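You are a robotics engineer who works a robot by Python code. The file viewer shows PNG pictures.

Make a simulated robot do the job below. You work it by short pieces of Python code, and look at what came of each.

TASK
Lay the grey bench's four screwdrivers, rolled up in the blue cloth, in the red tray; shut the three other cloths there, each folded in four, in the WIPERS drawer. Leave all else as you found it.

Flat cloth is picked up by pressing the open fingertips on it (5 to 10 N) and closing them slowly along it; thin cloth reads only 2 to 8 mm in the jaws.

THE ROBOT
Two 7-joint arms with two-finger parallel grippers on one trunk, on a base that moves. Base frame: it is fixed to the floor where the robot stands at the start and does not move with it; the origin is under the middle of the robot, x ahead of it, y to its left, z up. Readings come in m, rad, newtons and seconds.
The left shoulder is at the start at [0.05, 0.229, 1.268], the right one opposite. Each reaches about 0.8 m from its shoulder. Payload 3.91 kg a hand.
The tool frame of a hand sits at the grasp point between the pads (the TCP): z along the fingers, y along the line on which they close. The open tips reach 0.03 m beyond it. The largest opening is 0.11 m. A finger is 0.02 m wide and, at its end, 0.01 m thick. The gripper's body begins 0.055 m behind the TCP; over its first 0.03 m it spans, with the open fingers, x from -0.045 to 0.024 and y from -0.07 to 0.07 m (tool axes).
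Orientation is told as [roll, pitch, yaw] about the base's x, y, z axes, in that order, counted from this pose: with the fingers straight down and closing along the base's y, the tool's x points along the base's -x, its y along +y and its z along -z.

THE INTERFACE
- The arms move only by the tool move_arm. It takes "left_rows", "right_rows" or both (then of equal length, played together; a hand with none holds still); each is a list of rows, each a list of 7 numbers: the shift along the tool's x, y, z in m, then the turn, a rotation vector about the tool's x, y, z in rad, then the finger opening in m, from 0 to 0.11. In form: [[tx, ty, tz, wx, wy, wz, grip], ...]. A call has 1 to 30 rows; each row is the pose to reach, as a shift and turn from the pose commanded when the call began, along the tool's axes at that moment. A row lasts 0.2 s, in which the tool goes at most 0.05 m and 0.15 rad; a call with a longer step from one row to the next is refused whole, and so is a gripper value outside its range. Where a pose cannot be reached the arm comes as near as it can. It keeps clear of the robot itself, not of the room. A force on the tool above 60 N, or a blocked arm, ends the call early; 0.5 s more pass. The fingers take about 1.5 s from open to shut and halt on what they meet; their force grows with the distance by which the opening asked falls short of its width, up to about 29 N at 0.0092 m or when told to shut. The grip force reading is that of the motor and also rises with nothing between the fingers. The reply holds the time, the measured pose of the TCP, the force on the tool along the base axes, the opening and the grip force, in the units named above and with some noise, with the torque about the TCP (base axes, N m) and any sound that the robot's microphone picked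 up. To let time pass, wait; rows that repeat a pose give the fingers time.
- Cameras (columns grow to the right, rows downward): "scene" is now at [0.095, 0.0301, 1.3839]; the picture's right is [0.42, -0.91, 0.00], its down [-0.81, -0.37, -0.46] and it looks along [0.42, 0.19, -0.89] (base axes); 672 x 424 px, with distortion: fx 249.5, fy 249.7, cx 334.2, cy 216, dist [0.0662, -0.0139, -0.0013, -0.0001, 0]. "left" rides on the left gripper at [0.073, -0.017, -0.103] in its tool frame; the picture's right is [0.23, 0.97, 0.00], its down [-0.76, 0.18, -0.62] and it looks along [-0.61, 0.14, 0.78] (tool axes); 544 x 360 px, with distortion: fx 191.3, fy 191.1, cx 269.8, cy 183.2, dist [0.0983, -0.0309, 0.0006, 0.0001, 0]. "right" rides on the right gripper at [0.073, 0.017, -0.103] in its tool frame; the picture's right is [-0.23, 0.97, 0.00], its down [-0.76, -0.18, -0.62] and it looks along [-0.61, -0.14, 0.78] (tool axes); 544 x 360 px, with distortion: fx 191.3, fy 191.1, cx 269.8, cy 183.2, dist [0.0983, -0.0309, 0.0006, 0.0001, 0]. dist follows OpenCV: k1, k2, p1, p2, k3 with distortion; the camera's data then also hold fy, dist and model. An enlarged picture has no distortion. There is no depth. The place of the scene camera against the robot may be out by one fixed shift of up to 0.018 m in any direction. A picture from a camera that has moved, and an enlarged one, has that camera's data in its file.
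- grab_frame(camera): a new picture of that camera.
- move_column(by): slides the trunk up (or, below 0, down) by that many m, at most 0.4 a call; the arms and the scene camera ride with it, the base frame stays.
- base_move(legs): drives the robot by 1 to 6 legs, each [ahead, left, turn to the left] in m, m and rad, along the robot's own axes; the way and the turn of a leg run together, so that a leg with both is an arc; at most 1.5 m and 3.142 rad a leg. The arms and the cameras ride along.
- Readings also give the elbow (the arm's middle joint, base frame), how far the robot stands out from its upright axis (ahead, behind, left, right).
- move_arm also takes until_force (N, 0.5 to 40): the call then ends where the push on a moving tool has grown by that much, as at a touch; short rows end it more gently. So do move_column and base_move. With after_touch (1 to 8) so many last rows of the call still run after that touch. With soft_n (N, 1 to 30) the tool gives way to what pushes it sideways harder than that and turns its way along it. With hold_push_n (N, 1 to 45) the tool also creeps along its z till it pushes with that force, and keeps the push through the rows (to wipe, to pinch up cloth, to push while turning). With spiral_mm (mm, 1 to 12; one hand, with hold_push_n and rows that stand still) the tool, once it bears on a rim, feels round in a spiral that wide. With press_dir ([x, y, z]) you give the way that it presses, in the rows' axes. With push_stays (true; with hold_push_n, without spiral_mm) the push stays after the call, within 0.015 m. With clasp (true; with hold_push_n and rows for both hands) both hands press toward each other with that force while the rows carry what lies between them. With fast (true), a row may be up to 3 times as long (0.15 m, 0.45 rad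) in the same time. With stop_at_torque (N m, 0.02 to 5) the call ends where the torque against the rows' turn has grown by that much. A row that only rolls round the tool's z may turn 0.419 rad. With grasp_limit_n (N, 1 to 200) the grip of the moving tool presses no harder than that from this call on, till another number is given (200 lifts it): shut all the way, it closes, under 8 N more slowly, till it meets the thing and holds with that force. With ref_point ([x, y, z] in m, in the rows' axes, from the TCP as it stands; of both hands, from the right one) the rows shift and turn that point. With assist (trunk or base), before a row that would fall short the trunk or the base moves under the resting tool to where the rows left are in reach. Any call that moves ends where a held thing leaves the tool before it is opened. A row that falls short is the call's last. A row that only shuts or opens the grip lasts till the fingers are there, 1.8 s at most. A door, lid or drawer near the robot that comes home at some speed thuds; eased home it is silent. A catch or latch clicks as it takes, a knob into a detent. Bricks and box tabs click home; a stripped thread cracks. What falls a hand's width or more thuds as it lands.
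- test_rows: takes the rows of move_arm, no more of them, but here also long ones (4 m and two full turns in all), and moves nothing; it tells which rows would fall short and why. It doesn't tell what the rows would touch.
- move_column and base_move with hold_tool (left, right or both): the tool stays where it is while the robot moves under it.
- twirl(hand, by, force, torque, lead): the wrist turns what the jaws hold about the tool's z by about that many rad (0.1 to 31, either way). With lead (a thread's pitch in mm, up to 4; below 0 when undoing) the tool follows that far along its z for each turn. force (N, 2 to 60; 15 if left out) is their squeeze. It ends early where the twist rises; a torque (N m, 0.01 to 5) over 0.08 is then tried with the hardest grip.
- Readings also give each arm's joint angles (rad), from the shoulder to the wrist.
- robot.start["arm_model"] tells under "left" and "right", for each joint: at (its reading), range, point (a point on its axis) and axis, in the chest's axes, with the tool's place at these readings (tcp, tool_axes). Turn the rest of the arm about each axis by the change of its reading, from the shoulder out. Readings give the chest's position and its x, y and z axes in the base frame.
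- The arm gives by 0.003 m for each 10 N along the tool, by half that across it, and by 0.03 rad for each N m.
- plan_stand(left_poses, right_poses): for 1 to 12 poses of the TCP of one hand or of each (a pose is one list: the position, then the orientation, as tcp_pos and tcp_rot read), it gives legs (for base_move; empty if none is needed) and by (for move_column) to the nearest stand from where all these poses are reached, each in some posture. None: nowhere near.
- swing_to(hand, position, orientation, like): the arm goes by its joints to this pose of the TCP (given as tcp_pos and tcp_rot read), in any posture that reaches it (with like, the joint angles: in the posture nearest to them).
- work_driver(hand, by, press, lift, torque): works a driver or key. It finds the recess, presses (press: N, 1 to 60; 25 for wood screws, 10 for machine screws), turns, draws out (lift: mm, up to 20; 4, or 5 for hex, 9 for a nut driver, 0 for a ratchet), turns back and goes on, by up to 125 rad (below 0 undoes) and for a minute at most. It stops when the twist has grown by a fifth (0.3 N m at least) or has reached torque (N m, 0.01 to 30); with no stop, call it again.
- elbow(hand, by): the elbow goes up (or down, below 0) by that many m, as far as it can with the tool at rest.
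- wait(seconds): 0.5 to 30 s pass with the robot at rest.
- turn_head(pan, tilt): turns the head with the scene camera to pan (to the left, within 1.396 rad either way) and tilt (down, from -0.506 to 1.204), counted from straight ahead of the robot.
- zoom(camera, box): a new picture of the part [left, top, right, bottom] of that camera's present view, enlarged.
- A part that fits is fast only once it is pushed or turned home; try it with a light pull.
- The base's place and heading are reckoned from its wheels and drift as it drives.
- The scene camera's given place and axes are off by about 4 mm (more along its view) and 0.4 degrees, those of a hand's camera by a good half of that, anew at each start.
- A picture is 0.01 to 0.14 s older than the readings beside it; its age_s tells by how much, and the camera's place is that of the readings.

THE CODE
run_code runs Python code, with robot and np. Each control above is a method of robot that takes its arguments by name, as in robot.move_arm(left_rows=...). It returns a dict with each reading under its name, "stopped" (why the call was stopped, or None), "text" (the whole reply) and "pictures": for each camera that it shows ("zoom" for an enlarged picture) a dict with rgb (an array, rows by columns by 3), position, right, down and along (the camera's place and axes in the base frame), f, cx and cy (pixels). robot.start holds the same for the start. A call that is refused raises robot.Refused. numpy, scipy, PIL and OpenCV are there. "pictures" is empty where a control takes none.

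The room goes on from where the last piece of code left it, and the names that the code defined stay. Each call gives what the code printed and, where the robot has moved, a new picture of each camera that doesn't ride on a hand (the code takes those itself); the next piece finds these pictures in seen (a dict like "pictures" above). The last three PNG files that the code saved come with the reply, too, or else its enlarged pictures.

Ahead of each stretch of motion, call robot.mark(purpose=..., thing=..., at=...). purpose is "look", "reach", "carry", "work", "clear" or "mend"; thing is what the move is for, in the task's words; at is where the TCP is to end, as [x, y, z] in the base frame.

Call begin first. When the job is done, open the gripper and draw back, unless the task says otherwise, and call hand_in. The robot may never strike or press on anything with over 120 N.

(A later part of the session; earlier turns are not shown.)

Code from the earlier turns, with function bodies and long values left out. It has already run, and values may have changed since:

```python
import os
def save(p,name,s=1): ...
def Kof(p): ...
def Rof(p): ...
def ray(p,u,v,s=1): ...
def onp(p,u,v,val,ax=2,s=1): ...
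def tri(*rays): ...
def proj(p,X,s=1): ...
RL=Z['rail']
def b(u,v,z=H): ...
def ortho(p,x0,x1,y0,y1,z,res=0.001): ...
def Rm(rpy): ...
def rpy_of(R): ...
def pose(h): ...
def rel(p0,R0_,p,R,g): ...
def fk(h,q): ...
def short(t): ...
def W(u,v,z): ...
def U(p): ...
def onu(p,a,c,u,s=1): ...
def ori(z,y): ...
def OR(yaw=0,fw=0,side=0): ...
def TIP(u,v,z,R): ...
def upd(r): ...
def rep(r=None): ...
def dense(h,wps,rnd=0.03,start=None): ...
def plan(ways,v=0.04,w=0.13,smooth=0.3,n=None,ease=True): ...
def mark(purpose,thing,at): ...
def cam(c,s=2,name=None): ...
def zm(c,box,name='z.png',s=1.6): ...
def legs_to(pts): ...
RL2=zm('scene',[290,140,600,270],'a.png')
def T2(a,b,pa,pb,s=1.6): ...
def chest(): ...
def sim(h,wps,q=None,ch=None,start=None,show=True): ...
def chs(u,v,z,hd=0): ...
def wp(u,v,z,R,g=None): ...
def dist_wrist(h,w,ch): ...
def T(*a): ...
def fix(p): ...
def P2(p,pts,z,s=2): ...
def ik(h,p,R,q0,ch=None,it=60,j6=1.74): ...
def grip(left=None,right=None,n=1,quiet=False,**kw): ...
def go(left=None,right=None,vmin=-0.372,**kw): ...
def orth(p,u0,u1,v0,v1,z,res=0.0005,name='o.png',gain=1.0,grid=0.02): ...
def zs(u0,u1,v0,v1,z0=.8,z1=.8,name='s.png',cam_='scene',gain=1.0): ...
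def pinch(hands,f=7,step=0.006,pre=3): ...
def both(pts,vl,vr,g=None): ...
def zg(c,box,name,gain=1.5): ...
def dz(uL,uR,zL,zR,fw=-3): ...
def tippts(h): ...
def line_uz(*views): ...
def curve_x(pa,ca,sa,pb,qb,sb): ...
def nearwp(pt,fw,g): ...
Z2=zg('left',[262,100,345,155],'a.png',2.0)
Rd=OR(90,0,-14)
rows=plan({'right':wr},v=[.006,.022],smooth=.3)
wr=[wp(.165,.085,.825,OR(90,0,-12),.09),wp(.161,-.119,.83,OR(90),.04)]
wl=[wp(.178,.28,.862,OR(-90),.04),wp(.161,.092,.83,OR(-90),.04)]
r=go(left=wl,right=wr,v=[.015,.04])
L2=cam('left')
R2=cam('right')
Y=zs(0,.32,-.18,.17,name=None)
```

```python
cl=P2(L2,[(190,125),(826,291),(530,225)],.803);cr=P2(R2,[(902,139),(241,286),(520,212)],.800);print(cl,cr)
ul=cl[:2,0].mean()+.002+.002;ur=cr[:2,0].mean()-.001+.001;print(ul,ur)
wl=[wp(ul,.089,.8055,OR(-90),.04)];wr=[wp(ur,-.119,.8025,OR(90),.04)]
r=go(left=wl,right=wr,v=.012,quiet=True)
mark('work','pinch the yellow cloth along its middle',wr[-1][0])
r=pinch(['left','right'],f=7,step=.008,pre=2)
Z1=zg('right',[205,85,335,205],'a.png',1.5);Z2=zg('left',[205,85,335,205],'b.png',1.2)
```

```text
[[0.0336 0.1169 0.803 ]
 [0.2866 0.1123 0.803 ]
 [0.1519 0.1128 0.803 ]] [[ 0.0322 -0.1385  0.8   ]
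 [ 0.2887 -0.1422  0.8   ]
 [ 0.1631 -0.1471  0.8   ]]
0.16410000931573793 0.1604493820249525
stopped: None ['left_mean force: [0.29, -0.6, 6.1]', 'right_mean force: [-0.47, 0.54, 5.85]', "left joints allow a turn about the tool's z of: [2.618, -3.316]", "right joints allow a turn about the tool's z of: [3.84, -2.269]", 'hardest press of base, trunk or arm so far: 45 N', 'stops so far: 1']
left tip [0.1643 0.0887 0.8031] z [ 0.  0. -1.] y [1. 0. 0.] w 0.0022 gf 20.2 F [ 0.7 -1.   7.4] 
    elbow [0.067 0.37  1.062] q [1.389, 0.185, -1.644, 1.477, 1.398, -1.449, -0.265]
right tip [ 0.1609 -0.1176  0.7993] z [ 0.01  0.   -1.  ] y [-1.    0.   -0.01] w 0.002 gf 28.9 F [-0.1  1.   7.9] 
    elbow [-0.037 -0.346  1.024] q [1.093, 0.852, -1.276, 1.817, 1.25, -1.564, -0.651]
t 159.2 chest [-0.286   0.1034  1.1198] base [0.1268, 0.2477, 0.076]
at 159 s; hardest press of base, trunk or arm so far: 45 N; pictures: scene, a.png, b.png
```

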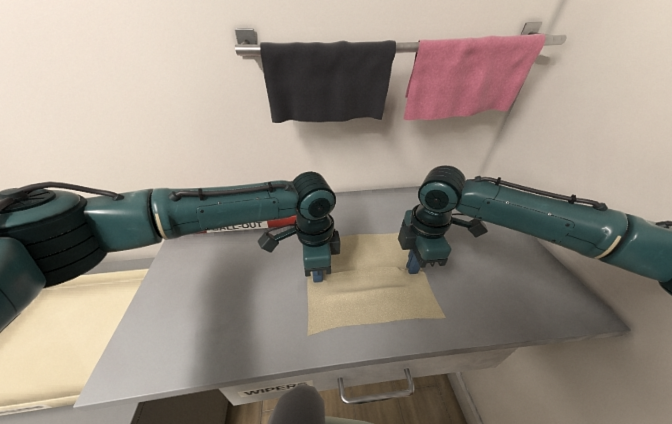

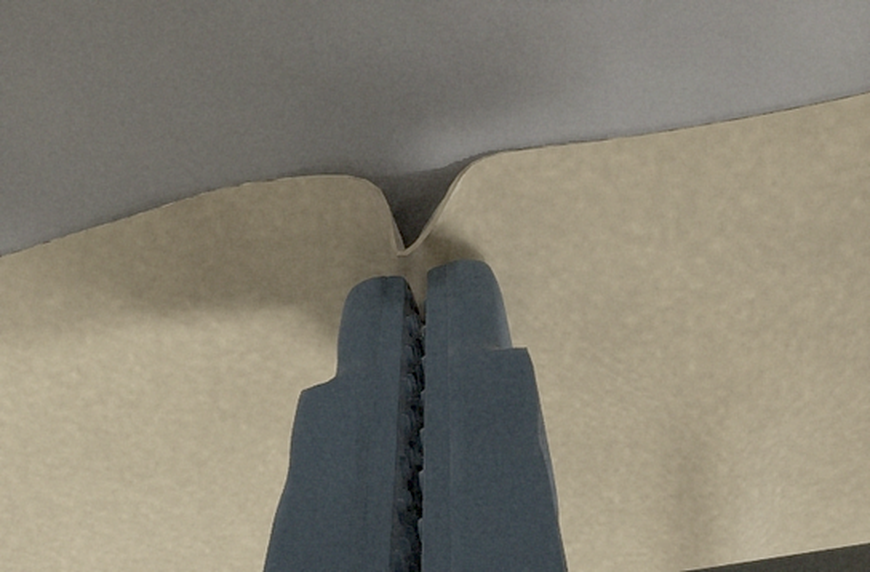

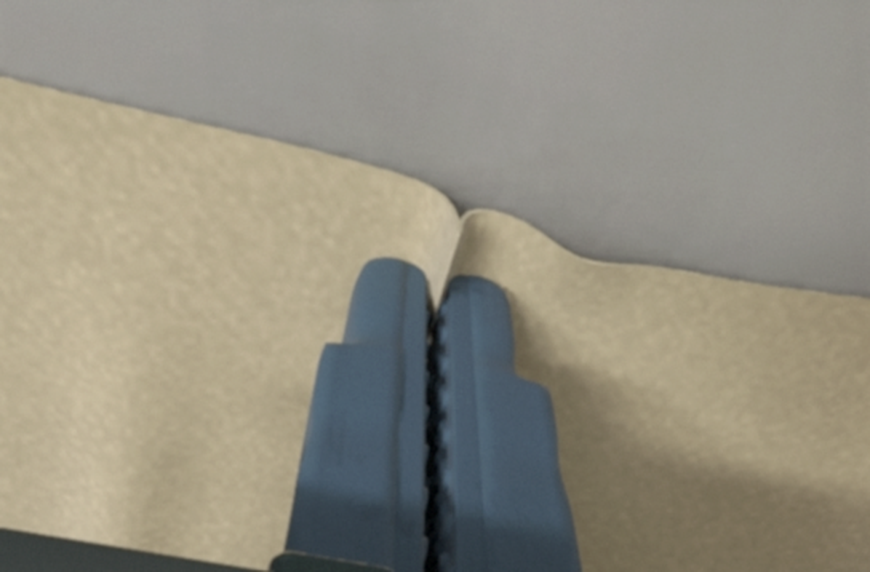

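```python
def two(pts,vl,vr,g=None):
    L=[];R=[]
    for p in pts:
        u,dv,z,fw=p[:4];gg=p[4] if len(p)>4 else g
        L.append(wp(u,vl+dv,z+.002,OR(-90,fw),gg));R.append(wp(u,vr+dv,z,OR(90,fw),gg))
    return dict(left=L,right=R)
b_=two([(.162,0,.84,0),(.16,.02,.90,0),(.14,.09,.935,0),(.06,.26,.935,-8)],.089,-.119)
sim('left',b_['left']);sim('right',b_['right'])
mark('work','fold the yellow cloth in half',b_['right'][-1][0])
r=go(**b_,v=[.012,.022,.028,.028])
L2=cam('left');R2=cam('right')
A=zs(-.02,.16,.1,.4,.8,.95,gain=1.2)
```

```text
left err 0.0000 (max 0.0000) elbow [0.069 0.374 1.082] minv 0.371 q [ 1.45  0.2  -1.6   1.52  1.45 -1.51 -0.25]
left err 0.0001 (max 0.0001) elbow [0.068 0.395 1.112] minv 0.371 q [ 1.54  0.27 -1.53  1.59  1.54 -1.61 -0.25]
left err 0.0001 (max 0.0001) elbow [0.045 0.463 1.128] minv 0.371 q [ 1.59  0.5  -1.48  1.81  1.61 -1.67 -0.25]
left err 0.0001 (max 0.0001) elbow [-0.075  0.598  1.123] minv 0.371 q [ 1.58  1.09 -1.46  2.14  1.76 -1.74 -0.5 ]
right err 0.0000 (max 0.0000) elbow [-0.033 -0.347  1.04 ] minv -0.347 q [ 1.16  0.86 -1.24  1.84  1.32 -1.65 -0.64]
right err 0.0002 (max 0.0002) elbow [-0.015 -0.339  1.072] minv -0.347 q [ 1.33  0.82 -1.26  1.86  1.45 -1.74 -0.56]
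right err 0.0000 (max 0.0001) elbow [ 0.021 -0.3    1.105] minv -0.347 q [ 1.49  0.66 -1.37  1.89  1.56 -1.74 -0.35]
right err 0.0000 (max 0.0000) elbow [ 0.073 -0.155  1.105] minv -0.347 q [ 1.51  0.16 -1.41  1.75  1.68 -1.73  0.03]
stopped: None ["left joints allow a turn about the tool's z of: [2.443, -3.491]", "right joints allow a turn about the tool's z of: [2.967, -2.967]", 'hardest press of base, trunk or arm so far: 45 N', 'stops so far: 1']
left tip [0.0615 0.3501 0.9337] z [-0.14  0.   -0.99] y [ 0.99 -0.   -0.14] w 0.0022 gf 20.2 F [ 0.2 -0.5  0.1] 
    elbow [-0.075  0.598  1.119] q [1.557, 1.087, -1.44, 2.133, 1.754, -1.747, -0.513]
right tip [0.0607 0.1402 0.9315] z [-0.15 -0.   -0.99] y [-0.99  0.    0.15] w 0.002 gf 29.3 F [ 0.   0.3 -0.1] 
    elbow [ 0.074 -0.154  1.101] q [1.504, 0.159, -1.407, 1.74, 1.679, -1.735, 0.031]
t 163.3 chest [-0.2849  0.103   1.1185] base [0.1268, 0.2477, 0.076]
at 164 s; hardest press of base, trunk or arm so far: 45 N; pictures: scene, left.png, right.png, s.png
```

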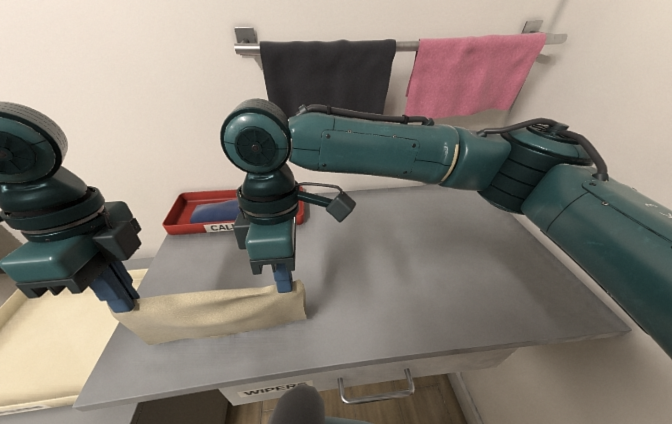

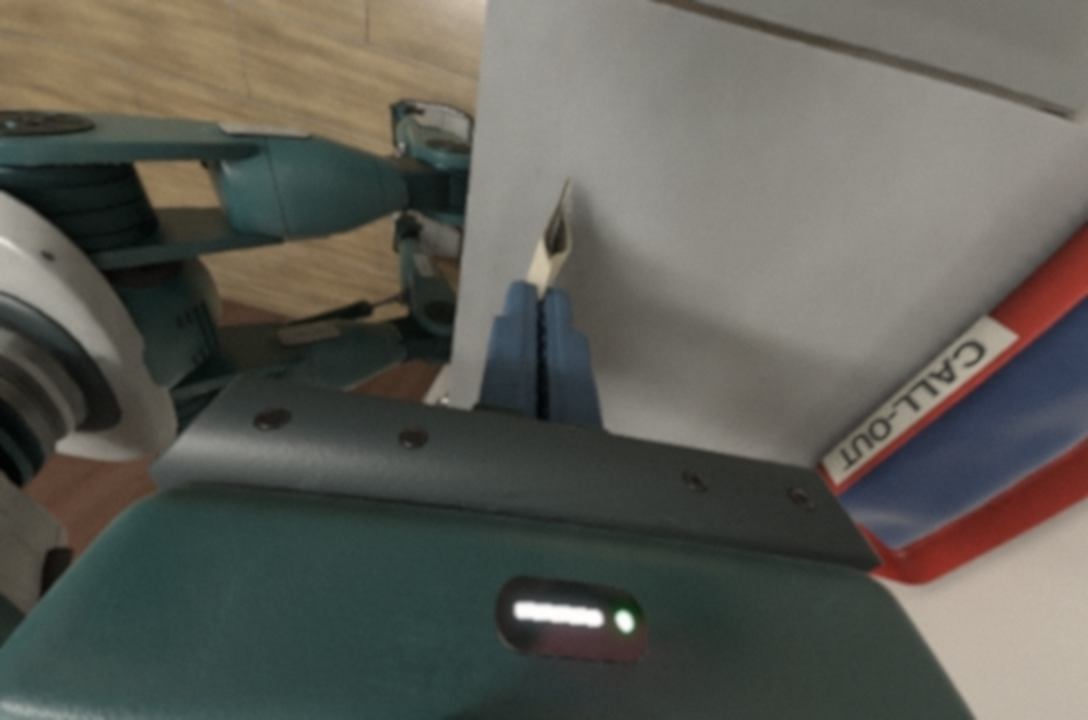

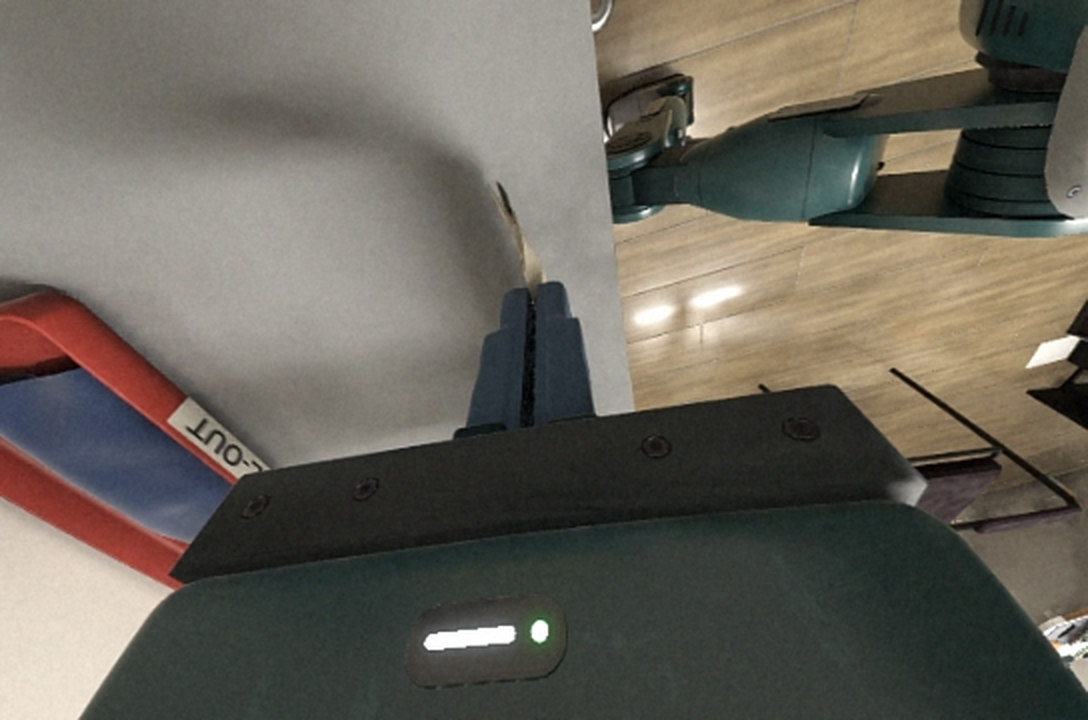

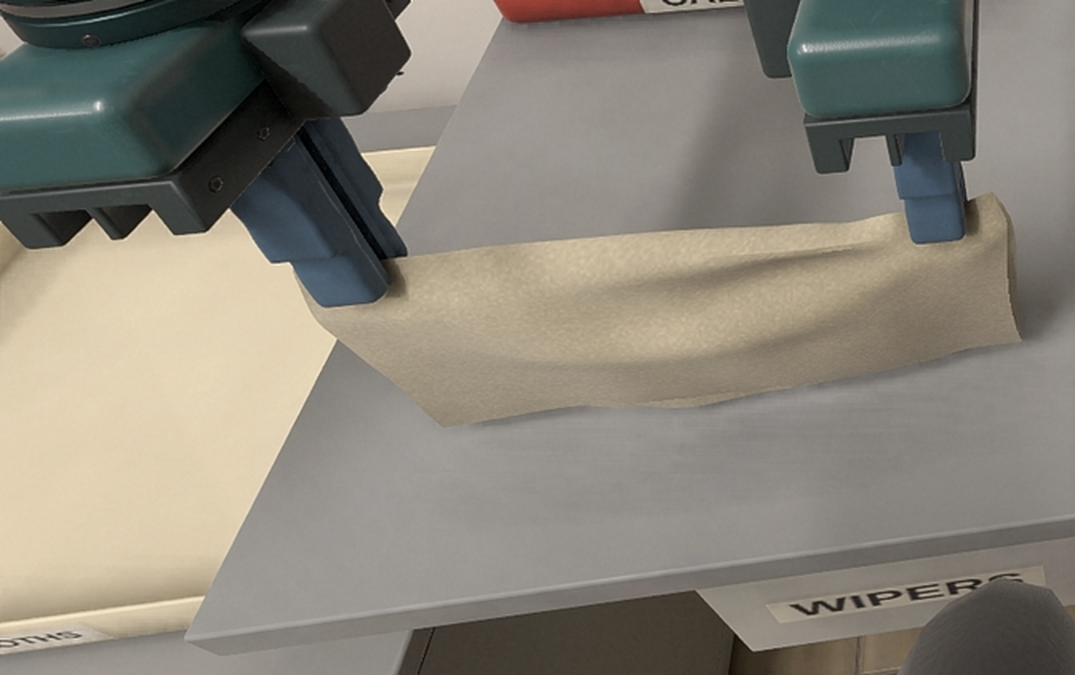

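```python
cL,e1=T((L2,570,179,2),(A,443,427,1.6));cR,e2=T((R2,499,182,2),(A,1021,342,1.6));print(cL,e1,cR,e2)
Lh=0.9325-(cL[2]+cR[2])/2;print('hang',Lh)
z0=.801+Lh
pts=[(.022,.26,z0+.008,-16),(.024,.26,z0-.002,-17),(.055,.26,z0-.016,-20),(.10,.26,z0-.058,-25),(.135,.26,z0-.094,-28),(.028+Lh+.004,.26,.811,-28)]
b_=two(pts,.089,-.119)
sim('left',b_['left']);sim('right',b_['right'])
_=go(**b_,v=.018,test=True)
```

```text
[0.0579 0.3724 0.8176] [0.0001, 0.0001] [0.0645 0.1166 0.8225] [0.0007, 0.0007]
hang 0.1124533255415262
left err 0.0000 (max 0.0001) elbow [-0.08   0.601  1.123] minv 0.598 q [ 1.6   1.11 -1.54  2.18  1.86 -1.74 -0.48]
left err 0.0000 (max 0.0000) elbow [-0.078  0.6    1.12 ] minv 0.598 q [ 1.58  1.1  -1.56  2.16  1.84 -1.73 -0.5 ]
left err 0.0000 (max 0.0000) elbow [-0.055  0.585  1.114] minv 0.585 q [ 1.55  1.02 -1.59  1.99  1.84 -1.74 -0.58]
left err 0.0001 (max 0.0002) elbow [-0.021  0.556  1.096] minv 0.556 q [ 1.47  0.87 -1.63  1.7   1.81 -1.74 -0.73]
left err 0.0001 (max 0.0001) elbow [0.004 0.526 1.079] minv 0.526 q [ 1.41  0.74 -1.66  1.44  1.8  -1.74 -0.86]
left err 0.0000 (max 0.0000) elbow [0.009 0.519 1.075] minv 0.519 q [ 1.4   0.71 -1.66  1.38  1.79 -1.73 -0.89]
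right err 0.0000 (max 0.0000) elbow [ 0.073 -0.155  1.083] minv -0.155 q [ 1.45  0.16 -1.4   1.78  1.76 -1.73  0.08]
right err 0.0000 (max 0.0000) elbow [ 0.072 -0.156  1.077] minv -0.156 q [ 1.43  0.16 -1.41  1.76  1.75 -1.72  0.06]
right err 0.0001 (max 0.0001) elbow [ 0.071 -0.152  1.069] minv -0.156 q [ 1.4   0.15 -1.42  1.61  1.76 -1.74 -0.08]
right err 0.0002 (max 0.0002) elbow [ 0.069 -0.133  1.053] minv -0.156 q [ 1.35  0.09 -1.47  1.31  1.75 -1.74 -0.32]
right err 0.0002 (max 0.0002) elbow [ 0.066 -0.104  1.044] minv -0.156 q [ 1.32 -0.   -1.52  1.01  1.75 -1.74 -0.53]
right err 0.0000 (max 0.0000) elbow [ 0.065 -0.095  1.042] minv -0.156 q [ 1.32 -0.03 -1.53  0.93  1.74 -1.74 -0.58]
14 rows every row is in reach
at 164 s; hardest press of base, trunk or arm so far: 45 N; pictures: scene
```

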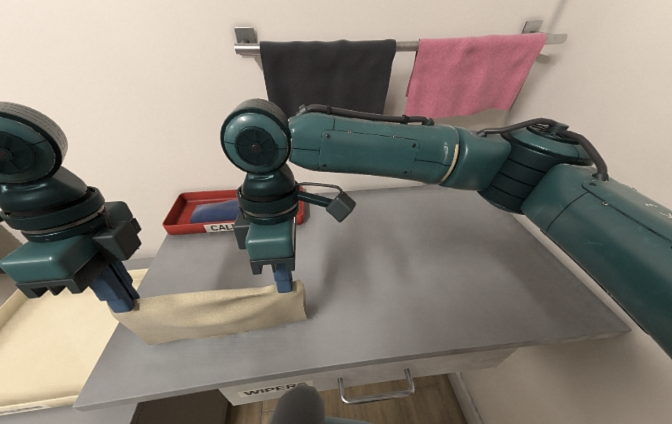

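```python
pts=[(.018,.26,z0+.014,-16),(.024,.26,z0+.002,-17),(.056,.26,z0-.014,-20),(.10,.26,z0-.056,-25),(.132,.26,z0-.09,-28),(.148,.26,.810,-28)]
b_=two(pts,.089,-.119)
mark('carry','half-folded yellow cloth',b_['right'][-1][0])
r=go(**b_,v=[.018,.01,.014,.016,.016,.012],smooth=.2)
Z1=zg('right',[205,65,385,215],'a.png',1.4);Z2=zg('left',[165,65,345,215],'b.png',1.1)
A=zs(0,.2,.1,.4,.8,.83,gain=1.2)
```

```text
stopped: None ["left joints allow a turn about the tool's z of: [2.094, -3.84]", "right joints allow a turn about the tool's z of: [3.665, -2.269]", 'hardest press of base, trunk or arm so far: 45 N', 'stops so far: 1']
left tip [0.1483 0.349  0.8123] z [-0.46  0.   -0.89] y [ 0.89 -0.   -0.46] w 0.0022 gf 20.6 F [-0.2 -1.   0.9] 
    elbow [0.008 0.517 1.063] q [1.351, 0.7, -1.578, 1.363, 1.735, -1.772, -0.895]
right tip [0.148  0.142  0.8094] z [-0.46 -0.   -0.89] y [-0.89 -0.01  0.46] w 0.002 gf 28.6 F [0.  0.5 0. ] 
    elbow [ 0.063 -0.091  1.036] q [1.293, -0.047, -1.477, 0.911, 1.684, -1.763, -0.597]
t 167.9 chest [-0.285   0.1032  1.1181] base [0.1268, 0.2477, 0.076]
at 168 s; hardest press of base, trunk or arm so far: 45 N; pictures: scene, a.png, b.png, s.png
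```

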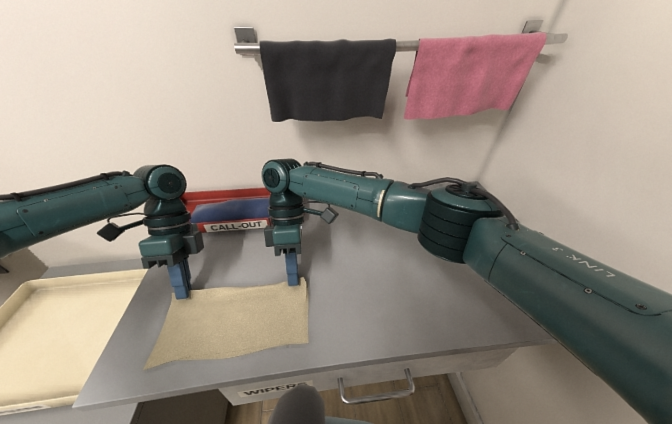

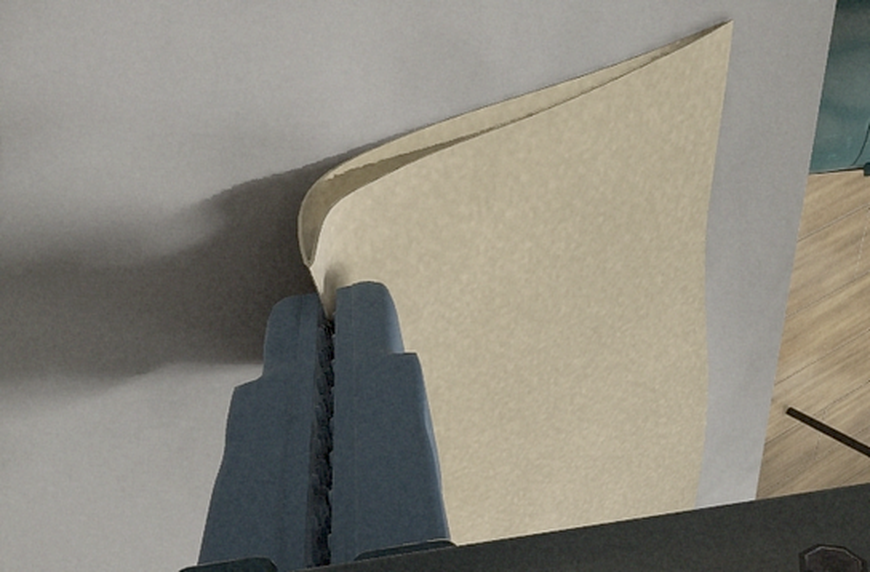

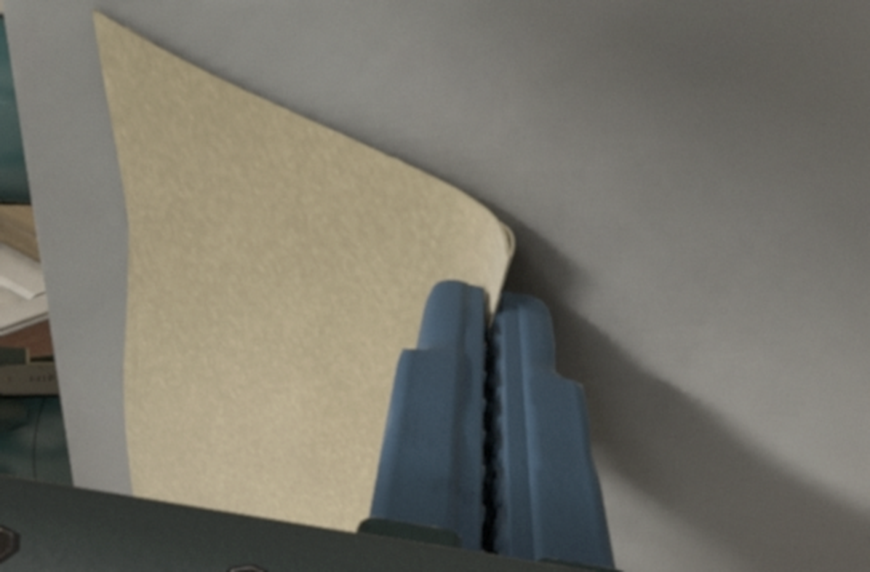

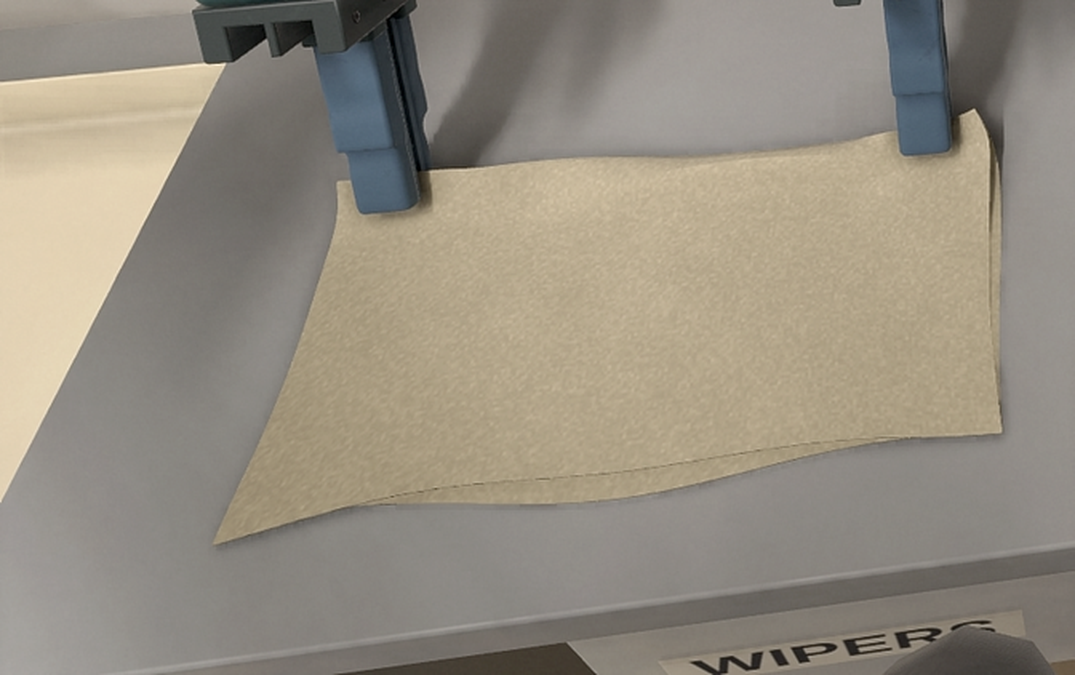

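```python
b_=two([(.156,.26,.813,-24,.016),(.168,.26,.816,-18,.034),(.205,.26,.822,-10,.036),(.215,.24,.87,-2,.036)],.089,-.119)
mark('clear','half-folded yellow cloth',b_['right'][-1][0])
r=go(**b_,v=[.004,.006,.016,.025],smooth=.2)
Z1=zg('right',[205,35,425,215],'a.png',1.4);Z2=zg('left',[125,35,345,215],'b.png',1.1)
A=zs(0,.2,.1,.4,.8,.83,gain=1.2)
```

```text
stopped: None ["left joints allow a turn about the tool's z of: [2.094, -3.665]", "right joints allow a turn about the tool's z of: [3.491, -2.443]", 'hardest press of base, trunk or arm so far: 45 N', 'stops so far: 1']
left tip [0.2152 0.3289 0.8721] z [-0.04  0.   -1.  ] y [ 1.    0.   -0.03] w 0.0347 gf 0.0 F [-0.5 -0.9 -0.1] 
    elbow [0.001 0.532 1.098] q [1.482, 0.761, -1.525, 1.574, 1.529, -1.581, -0.757]
right tip [0.2155 0.1199 0.8699] z [-0.04 -0.   -1.  ] y [-1.    0.    0.04] w 0.0346 gf 0.1 F [-0.1  0.4 -0.1] 
    elbow [ 0.074 -0.14   1.086] q [1.463, 0.112, -1.499, 1.229, 1.484, -1.611, -0.454]
t 170.2 chest [-0.2849  0.1032  1.1186] base [0.1268, 0.2477, 0.076]
at 170 s; hardest press of base, trunk or arm so far: 45 N; pictures: scene, a.png, b.png, s.png
```

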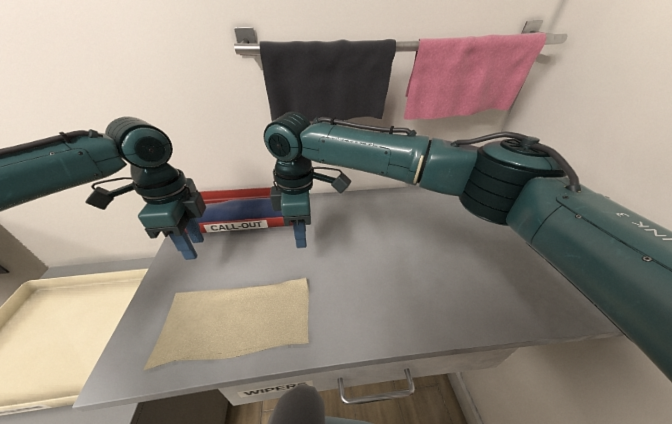

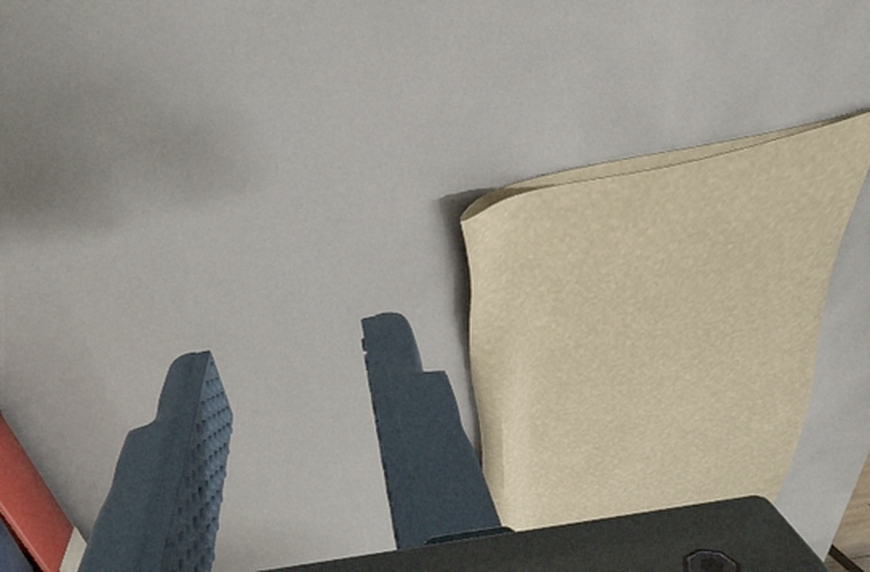

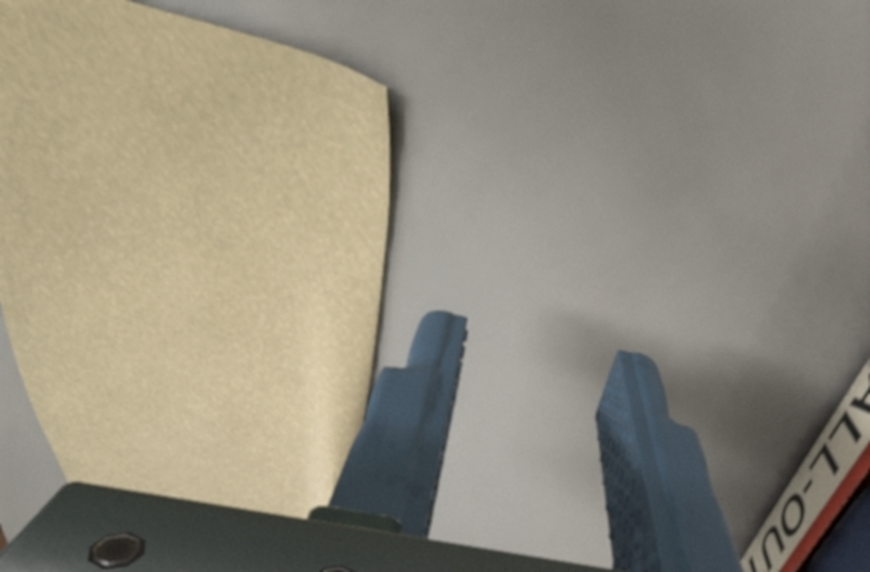

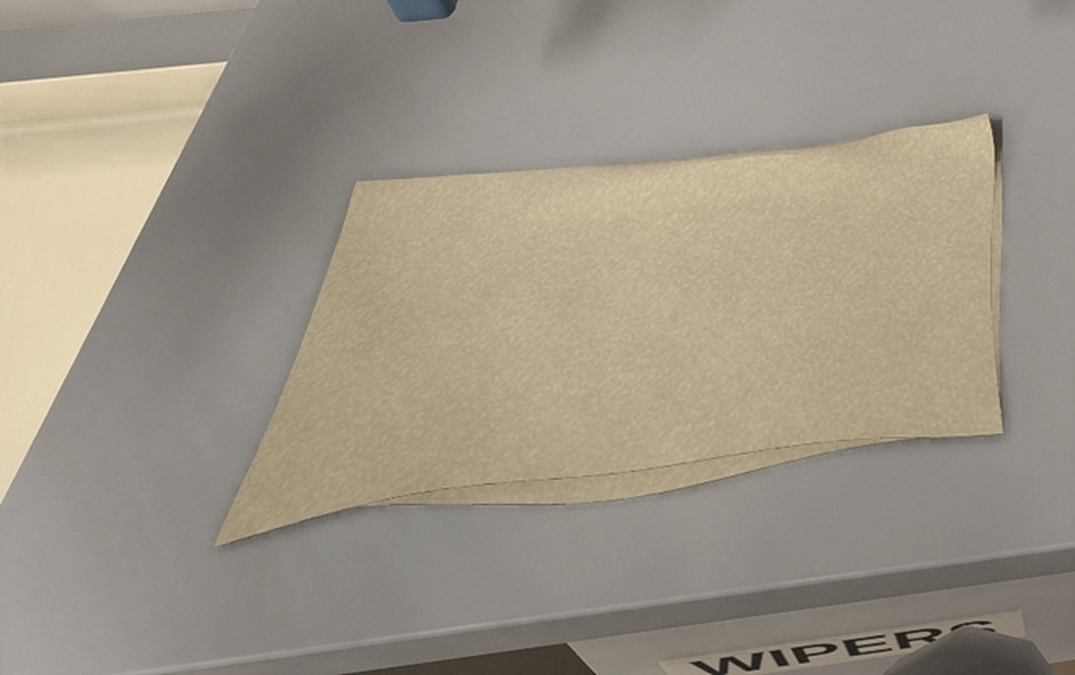

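```python
K1=zg('scene',[245,25,410,130],'a.png',2.2);K2=zg('scene',[395,22,560,127],'b.png',1.2)
RLf=fix(RL);RL2f=fix(RL2)
for u in(.39,.40,.41,.42):
    print(u,'blk back R',onu(RLf,485,370,u,1.6),'pink back L',onu(RL2f,510,382,u,1.6))
for n,(a,c) in dict(railL=((57,236),(35,250)),railR=((1002,245),(1030,293)),blkTR=((491,226),(473,254)),blkBR=((477,416),(427,438)),blkBL=((153,404),(101,411)),blkTL=((120,224),(98,239)),pinkTL=((560,226),(547,257)),pinkBL=((556,419),(502,439)),pinkBR=((888,416),(859,456)),pinkTR=((934,230),(955,275))).items(): print(n,T2(a,c,RLf,RL2f))
```

```text
0.39 blk back R [ 0.39   -0.0813  1.0847] pink back L [ 0.39   -0.1249  1.0959]
0.4 blk back R [ 0.4    -0.0806  1.0798] pink back L [ 0.4    -0.1282  1.09  ]
0.41 blk back R [ 0.41   -0.0799  1.0748] pink back L [ 0.41   -0.1315  1.084 ]
0.42 blk back R [ 0.42   -0.0791  1.0699] pink back L [ 0.42   -0.1348  1.0781]
railL (array([0.3975, 0.2023, 1.176 ]), [0.0009, 0.0009])
railR (array([ 0.3977, -0.422 ,  1.1756]), [0.0, 0.0])
blkTR (array([ 0.4019, -0.0868,  1.1842]), [0.0002, 0.0002])
blkBR (array([ 0.382 , -0.0751,  1.0517]), [0.0008, 0.0008])
blkBL (array([0.3926, 0.1599, 1.0518]), [0.0018, 0.0018])
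blkTL (array([0.401 , 0.1595, 1.184 ]), [0.0003, 0.0003])
pinkTL (array([ 0.399 , -0.1323,  1.1855]), [0.0002, 0.0002])
pinkBL (array([ 0.3984, -0.1314,  1.0421]), [0.0004, 0.0004])
pinkBR (array([ 0.392 , -0.3675,  1.0507]), [0.0002, 0.0002])
pinkTR (array([ 0.4002, -0.3767,  1.1844]), [0.0001, 0.0001])
at 170 s; hardest press of base, trunk or arm so far: 45 N; pictures: a.png, b.png
```

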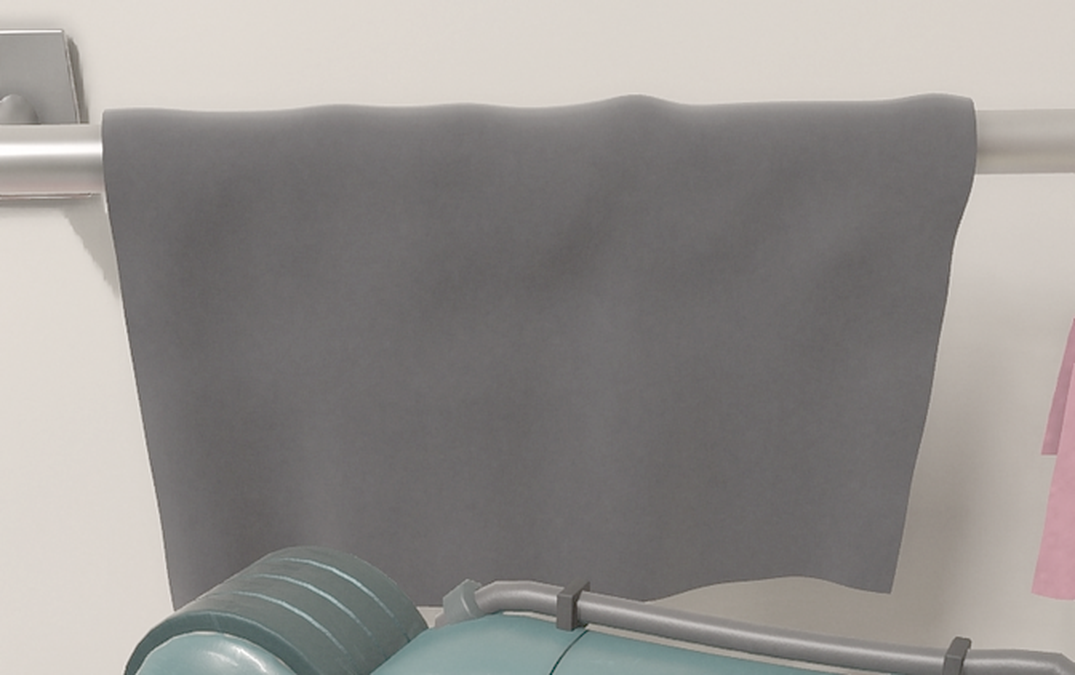

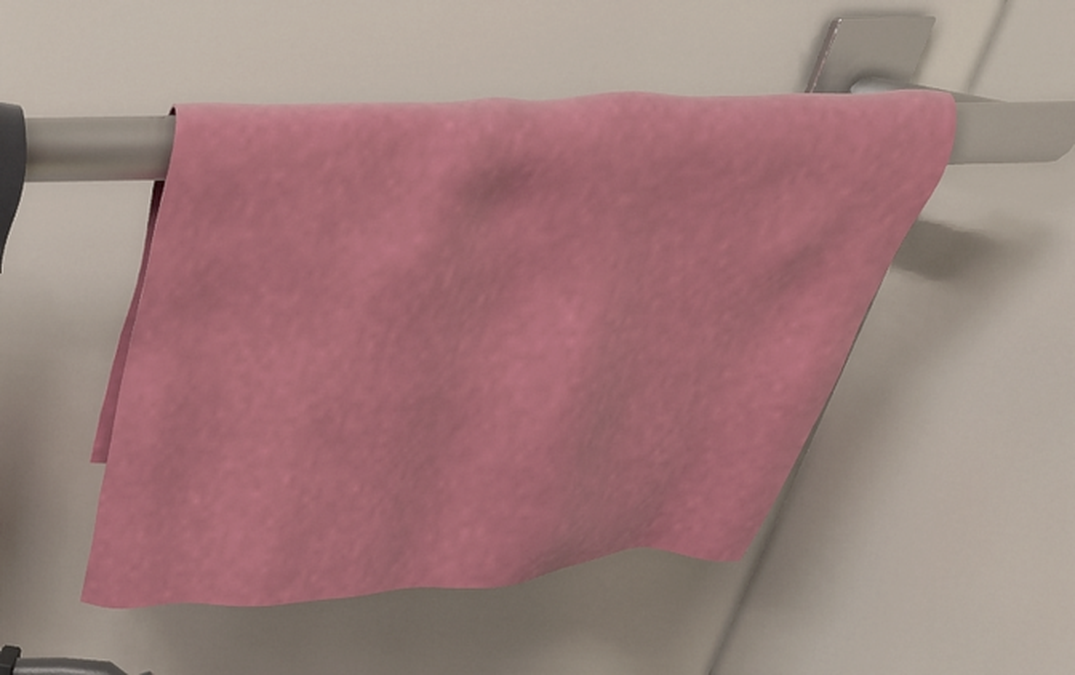

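```python
print('pink back L',T((K2,91,461,1.6),(RL2f,510,382,1.6)),'front L',T((K2,81,601,1.6),(RL2f,502,439,1.6),(RLf,556,419,1.6)),'front R',T((K2,740,559,1.6),(RL2f,859,456,1.6)))
print('rail',line_uz((K2,90,149,1.6),(RL2f,510,269,1.6),(RLf,525,240,1.6)),line_uz((K1,50,160,1.6),(RL2f,70,250,1.6),(RLf,85,236,1.6)))
print('blk BR',T((K1,891,593,1.6),(RL2f,427,438,1.6),(RLf,477,416,1.6)))
FW=96;SD=-32
def railwp(h,back,v,g,fw=FW,sd=SD,ur=.398,zr=1.176):
    R=OR(-90 if h=='left' else 90,fw,sd);d=np.array([np.sin(np.radians(fw)),0,-np.cos(np.radians(fw))])
    t=np.array([ur,v,zr])-back*d;return wp(*t,R,g)
wl=[wp(.24,.15,1.02,OR(-90,45,-15),.04),railwp('left',.05,-.135,.04),railwp('left',-.005,-.156,.04)]
wr=[wp(.25,-.09,1.02,OR(90,45,-15),.04),railwp('right',.05,-.333,.04),railwp('right',-.005,-.353,.04)]
sim('left',wl);sim('right',wr)
_=go(left=wl,right=wr,test=True)
```

```text
pink back L (array([ 0.4072, -0.1301,  1.0859]), [0.0004, 0.0004]) front L (array([ 0.3979, -0.1313,  1.0426]), [0.0003, 0.0003, 0.0006]) front R (array([ 0.3945, -0.3702,  1.0488]), [0.0007, 0.0007])
rail (array([0.401 , 1.1751]), array([ 0.0001,  0.0002, -0.0002])) (array([0.3996, 1.1758]), array([ 0.0002,  0.0004, -0.0005]))
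blk BR (array([ 0.3817, -0.0752,  1.0515]), [0.0006, 0.0007, 0.0009])
left err 0.0000 (max 0.0000) elbow [0.027 0.498 1.13 ] minv 0.498 q [ 1.6   0.63 -1.43  2.04  0.94 -1.3  -0.2 ]
left err 0.0001 (max 0.0001) elbow [0.068 0.266 1.131] minv 0.266 q [ 1.61 -0.15 -1.51  1.16 -0.05 -0.75 -0.06]
left err 0.0000 (max 0.0002) elbow [0.049 0.209 1.136] minv 0.209 q [ 1.63 -0.35 -1.5   0.7  -0.06 -0.48 -0.04]
right err 0.0000 (max 0.0000) elbow [ 0.005 -0.318  1.165] minv -0.318 q [ 1.77  0.73 -1.62  2.05  0.92 -1.65 -0.19]
right err 0.0000 (max 0.0000) elbow [-0.08  -0.394  1.145] minv -0.394 q [ 1.75  1.11 -1.7   1.81 -0.   -1.26  0.07]
right err 0.0001 (max 0.0001) elbow [-0.05  -0.374  1.148] minv -0.394 q [ 1.74  0.99 -1.7   1.54  0.01 -1.1   0.07]
19 rows every row is in reach
at 170 s; hardest press of base, trunk or arm so far: 45 N; pictures: scene
```

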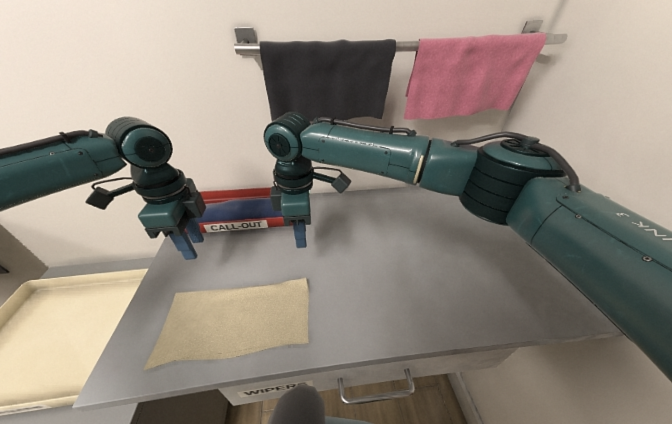

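```python
FW=104
def railwp(h,back,v,g,fw=None,sd=None,ur=.400,zr=1.1755):
    fw=FW if fw is None else fw;sd=SD if sd is None else sd
    R=OR(-90 if h=='left' else 90,fw,sd);d=np.array([np.sin(np.radians(fw)),0,-np.cos(np.radians(fw))])
    t=np.array([ur,v,zr])-back*d;return wp(*t,R,g)
wl=[wp(.285,.06,1.06,OR(-90,62,-22),.04)];wr=[wp(.295,-.165,1.06,OR(90,62,-22),.04)]
sim('right',wr)
mark('reach','pink cloth on the rail',railwp('right',-.005,-.353,.04)[0])
r=go(left=wl,right=wr,v=.042,quiet=True)
r=upd(robot.elbow(hand='right',by=-0.17));rep(r)
wl=[railwp('left',.05,-.14,.04)];wr=[railwp('right',.05,-.338,.04)]
sim('left',wl);sim('right',wr)
r=go(left=wl,right=wr,v=.035,vmin=-.36)
L2=cam('left');R2=cam('right')
```

```text
right err 0.0000 (max 0.0000) elbow [-0.024 -0.349  1.164] minv -0.349 q [ 1.8   0.87 -1.71  2.04  0.59 -1.57 -0.16]
stopped: None ['hardest press of base, trunk or arm so far: 45 N', 'stops so far: 1']
left tip [0.2859 0.0605 1.0608] z [ 0.82 -0.37 -0.44] y [0.48 0.   0.88] w 0.0409 gf 0.1 F [-0.3 -1.3 -0.2] 
    elbow [0.057 0.437 1.123] q [1.576, 0.407, -1.452, 1.878, 0.602, -1.161, -0.161]
right tip [ 0.2954 -0.1655  1.0598] z [ 0.82 -0.37 -0.44] y [-0.47  0.   -0.88] w 0.0405 gf 0.0 F [-0.1 -0.5 -0.2] 
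    elbow [-0.012 -0.302  0.993] q [0.997, 0.648, -0.73, 2.037, 0.148, -1.799, -0.747]
t 175.0 chest [-0.2851  0.103   1.119 ] base [0.1268, 0.2477, 0.076]
left err 0.0001 (max 0.0001) elbow [0.066 0.258 1.109] minv 0.258 q [ 1.54 -0.18 -1.52  1.11 -0.33 -0.72  0.05]
right err 0.0000 (max 0.0000) elbow [-0.068 -0.357  0.995] minv -0.357 q [ 0.85  0.88 -0.57  1.77 -0.41 -1.11 -0.27]
stopped: None ["left joints allow a turn about the tool's z of: [2.269, -1.92]", "right joints allow a turn about the tool's z of: [4.189, -3.142]", 'hardest press of base, trunk or arm so far: 45 N', 'stops so far: 1']
left tip [ 0.3506 -0.1394  1.1644] z [ 0.82 -0.53  0.21] y [-0.25  0.    0.97] w 0.0409 gf 0.0 F [-0.2 -1.7 -0.5] 
    elbow [0.066 0.259 1.105] q [1.522, -0.176, -1.504, 1.114, -0.347, -0.723, 0.042]
right tip [ 0.3507 -0.337   1.1643] z [ 0.82 -0.53  0.21] y [ 0.25 -0.   -0.97] w 0.0405 gf 0.0 F [ 0.  -0.9 -0.2] 
    elbow [-0.067 -0.356  0.994] q [0.848, 0.873, -0.571, 1.778, -0.412, -1.114, -0.271]
t 177.3 chest [-0.285   0.103   1.1187] base [0.1268, 0.2477, 0.076]
at 177 s; hardest press of base, trunk or arm so far: 45 N; pictures: scene, left.png, right.png
```

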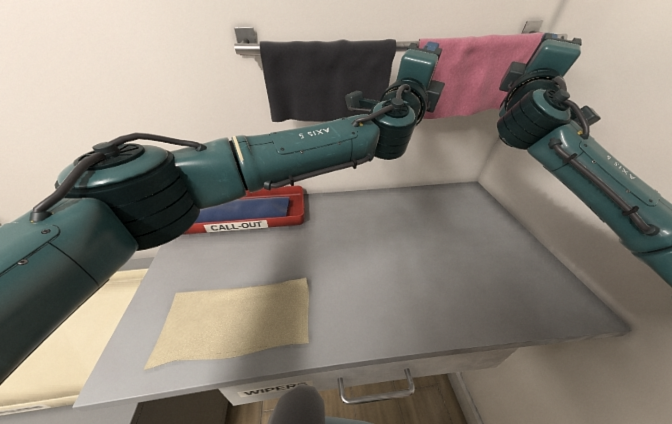

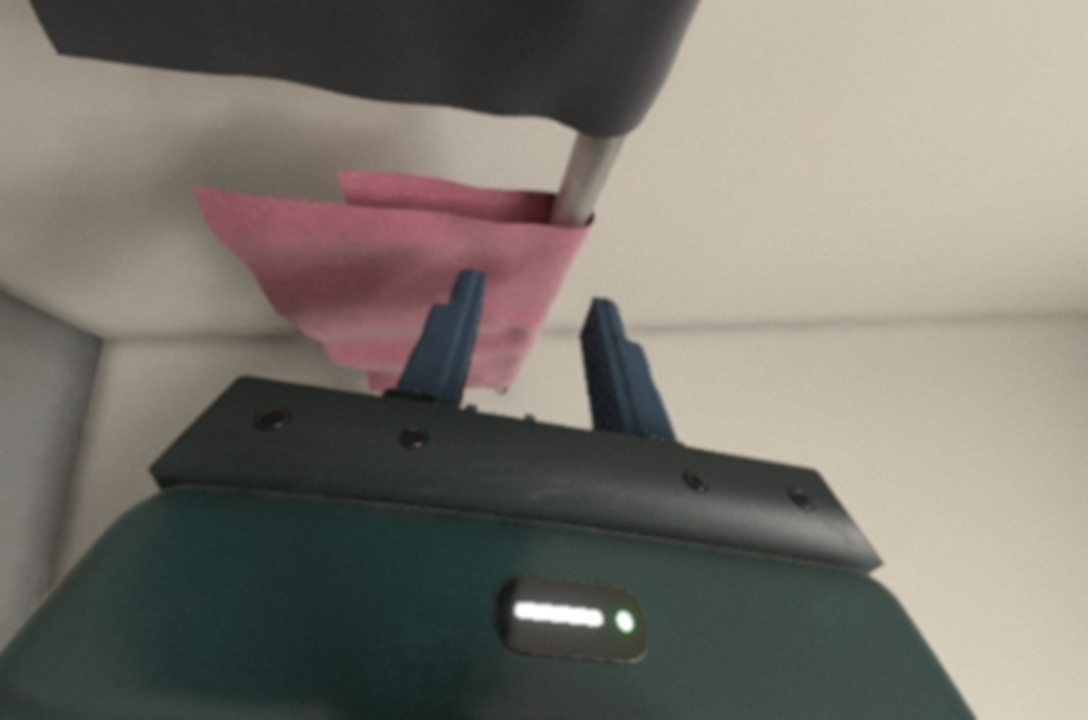

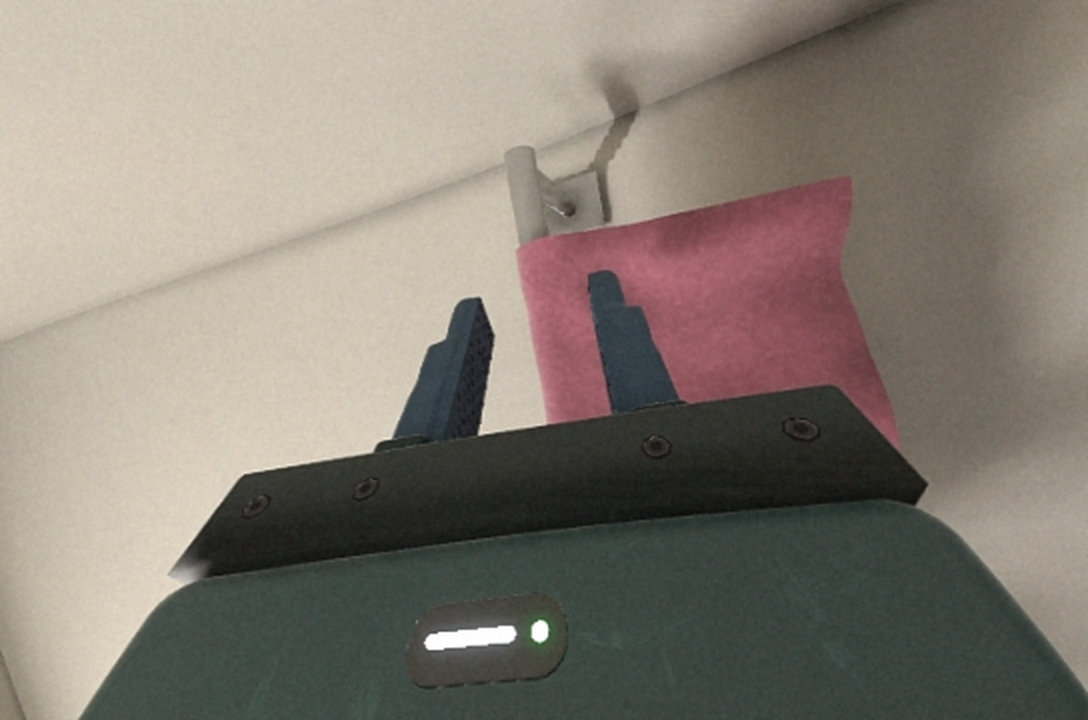

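```python
print('L: rail at u=.4',onu(L2,573,212,.4,2),onu(L2,600,142,.4,2), 'dia-range', 0.016/ (np.hypot(622-579,146-135)/2/191.3), np.linalg.norm(U(L2['position'])-onu(L2,600,142,.4,2)))
print('L back corner',T((L2,338,172,2),(K2,91,461,1.6)),'front corner',T((L2,194,186,2),(K2,81,601,1.6)),'top',T((L2,593,218,2),(K2,175,104,1.6)))
print('R: rail at u=.4',onu(R2,520,152,.4,2),onu(R2,530,230,.4,2))
print('R front corner',T((R2,851,177,2),(K2,740,559,1.6)),'edge at rail',T((R2,535,239,2),(K2,956,130,1.6)),'end',T((R2,519,150,2),(RL2f,1030,293,1.6)))
print(U(L2['position']),U(R2['position']))
```

```text
L: rail at u=.4 [ 0.4    -0.1452  1.1875] [ 0.4    -0.1094  1.1873] dia-range 0.13792145664488062 0.16591141948258822
L back corner (array([ 0.3922, -0.1233,  1.094 ]), [0.0033, 0.0033]) front corner (array([ 0.3895, -0.1291,  1.0504]), [0.0043, 0.0043]) top (array([ 0.3819, -0.1264,  1.1878]), [0.0004, 0.0004])
R: rail at u=.4 [ 0.4    -0.4135  1.1783] [ 0.4    -0.3773  1.1807]
R front corner (array([ 0.3762, -0.3555,  1.0577]), [0.0022, 0.0022]) edge at rail (array([ 0.3852, -0.3706,  1.176 ]), [0.0026, 0.0026]) end (array([ 0.3923, -0.4139,  1.1775]), [0.0029, 0.0029])
[ 0.2832 -0.0067  1.1294] [ 0.2092 -0.3276  1.1109]
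at 177 s; hardest press of base, trunk or arm so far: 45 N; pictures: none, as the robot has not moved
```

```python
wl=[railwp('left',.02,-.146,.04,ur=.391,zr=1.1825),railwp('left',-.008,-.158,.04,ur=.391,zr=1.1825)]
wr=[railwp('right',.02,-.342,.04,ur=.392,zr=1.177),railwp('right',-.008,-.354,.04,ur=.392,zr=1.177)]
mark('reach','pink cloth on the rail',wr[-1][0])
r=go(left=wl,right=wr,v=[.014,.009],vmin=-.365)
L2=zg('left',[165,55,345,215],'a.png',1.2);R2=zg('right',[205,55,385,215],'b.png',1.2)
```

```text
stopped: None ["left joints allow a turn about the tool's z of: [3.665, -3.142]", "right joints allow a turn about the tool's z of: [5.411, -3.665]", 'hardest press of base, trunk or arm so far: 45 N', 'stops so far: 1']
left tip [ 0.3984 -0.1579  1.1841] z [ 0.82 -0.53  0.2 ] y [-0.24 -0.    0.97] w 0.0409 gf 0.0 F [-1.3 -1.2 -0.2] 
    elbow [0.049 0.208 1.123] q [1.578, -0.351, -1.484, 0.695, -0.391, -0.487, 0.138]
right tip [ 0.3995 -0.3536  1.1783] z [ 0.82 -0.53  0.2 ] y [ 0.24 -0.   -0.97] w 0.0405 gf 0.0 F [-0.1 -0.6 -0.2] 
    elbow [-0.035 -0.335  1.006] q [0.981, 0.778, -0.597, 1.536, -0.414, -0.983, -0.305]
t 179.0 chest [-0.285   0.1032  1.1195] base [0.1268, 0.2477, 0.076]
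at 179 s; hardest press of base, trunk or arm so far: 45 N; pictures: scene, a.png, b.png
```

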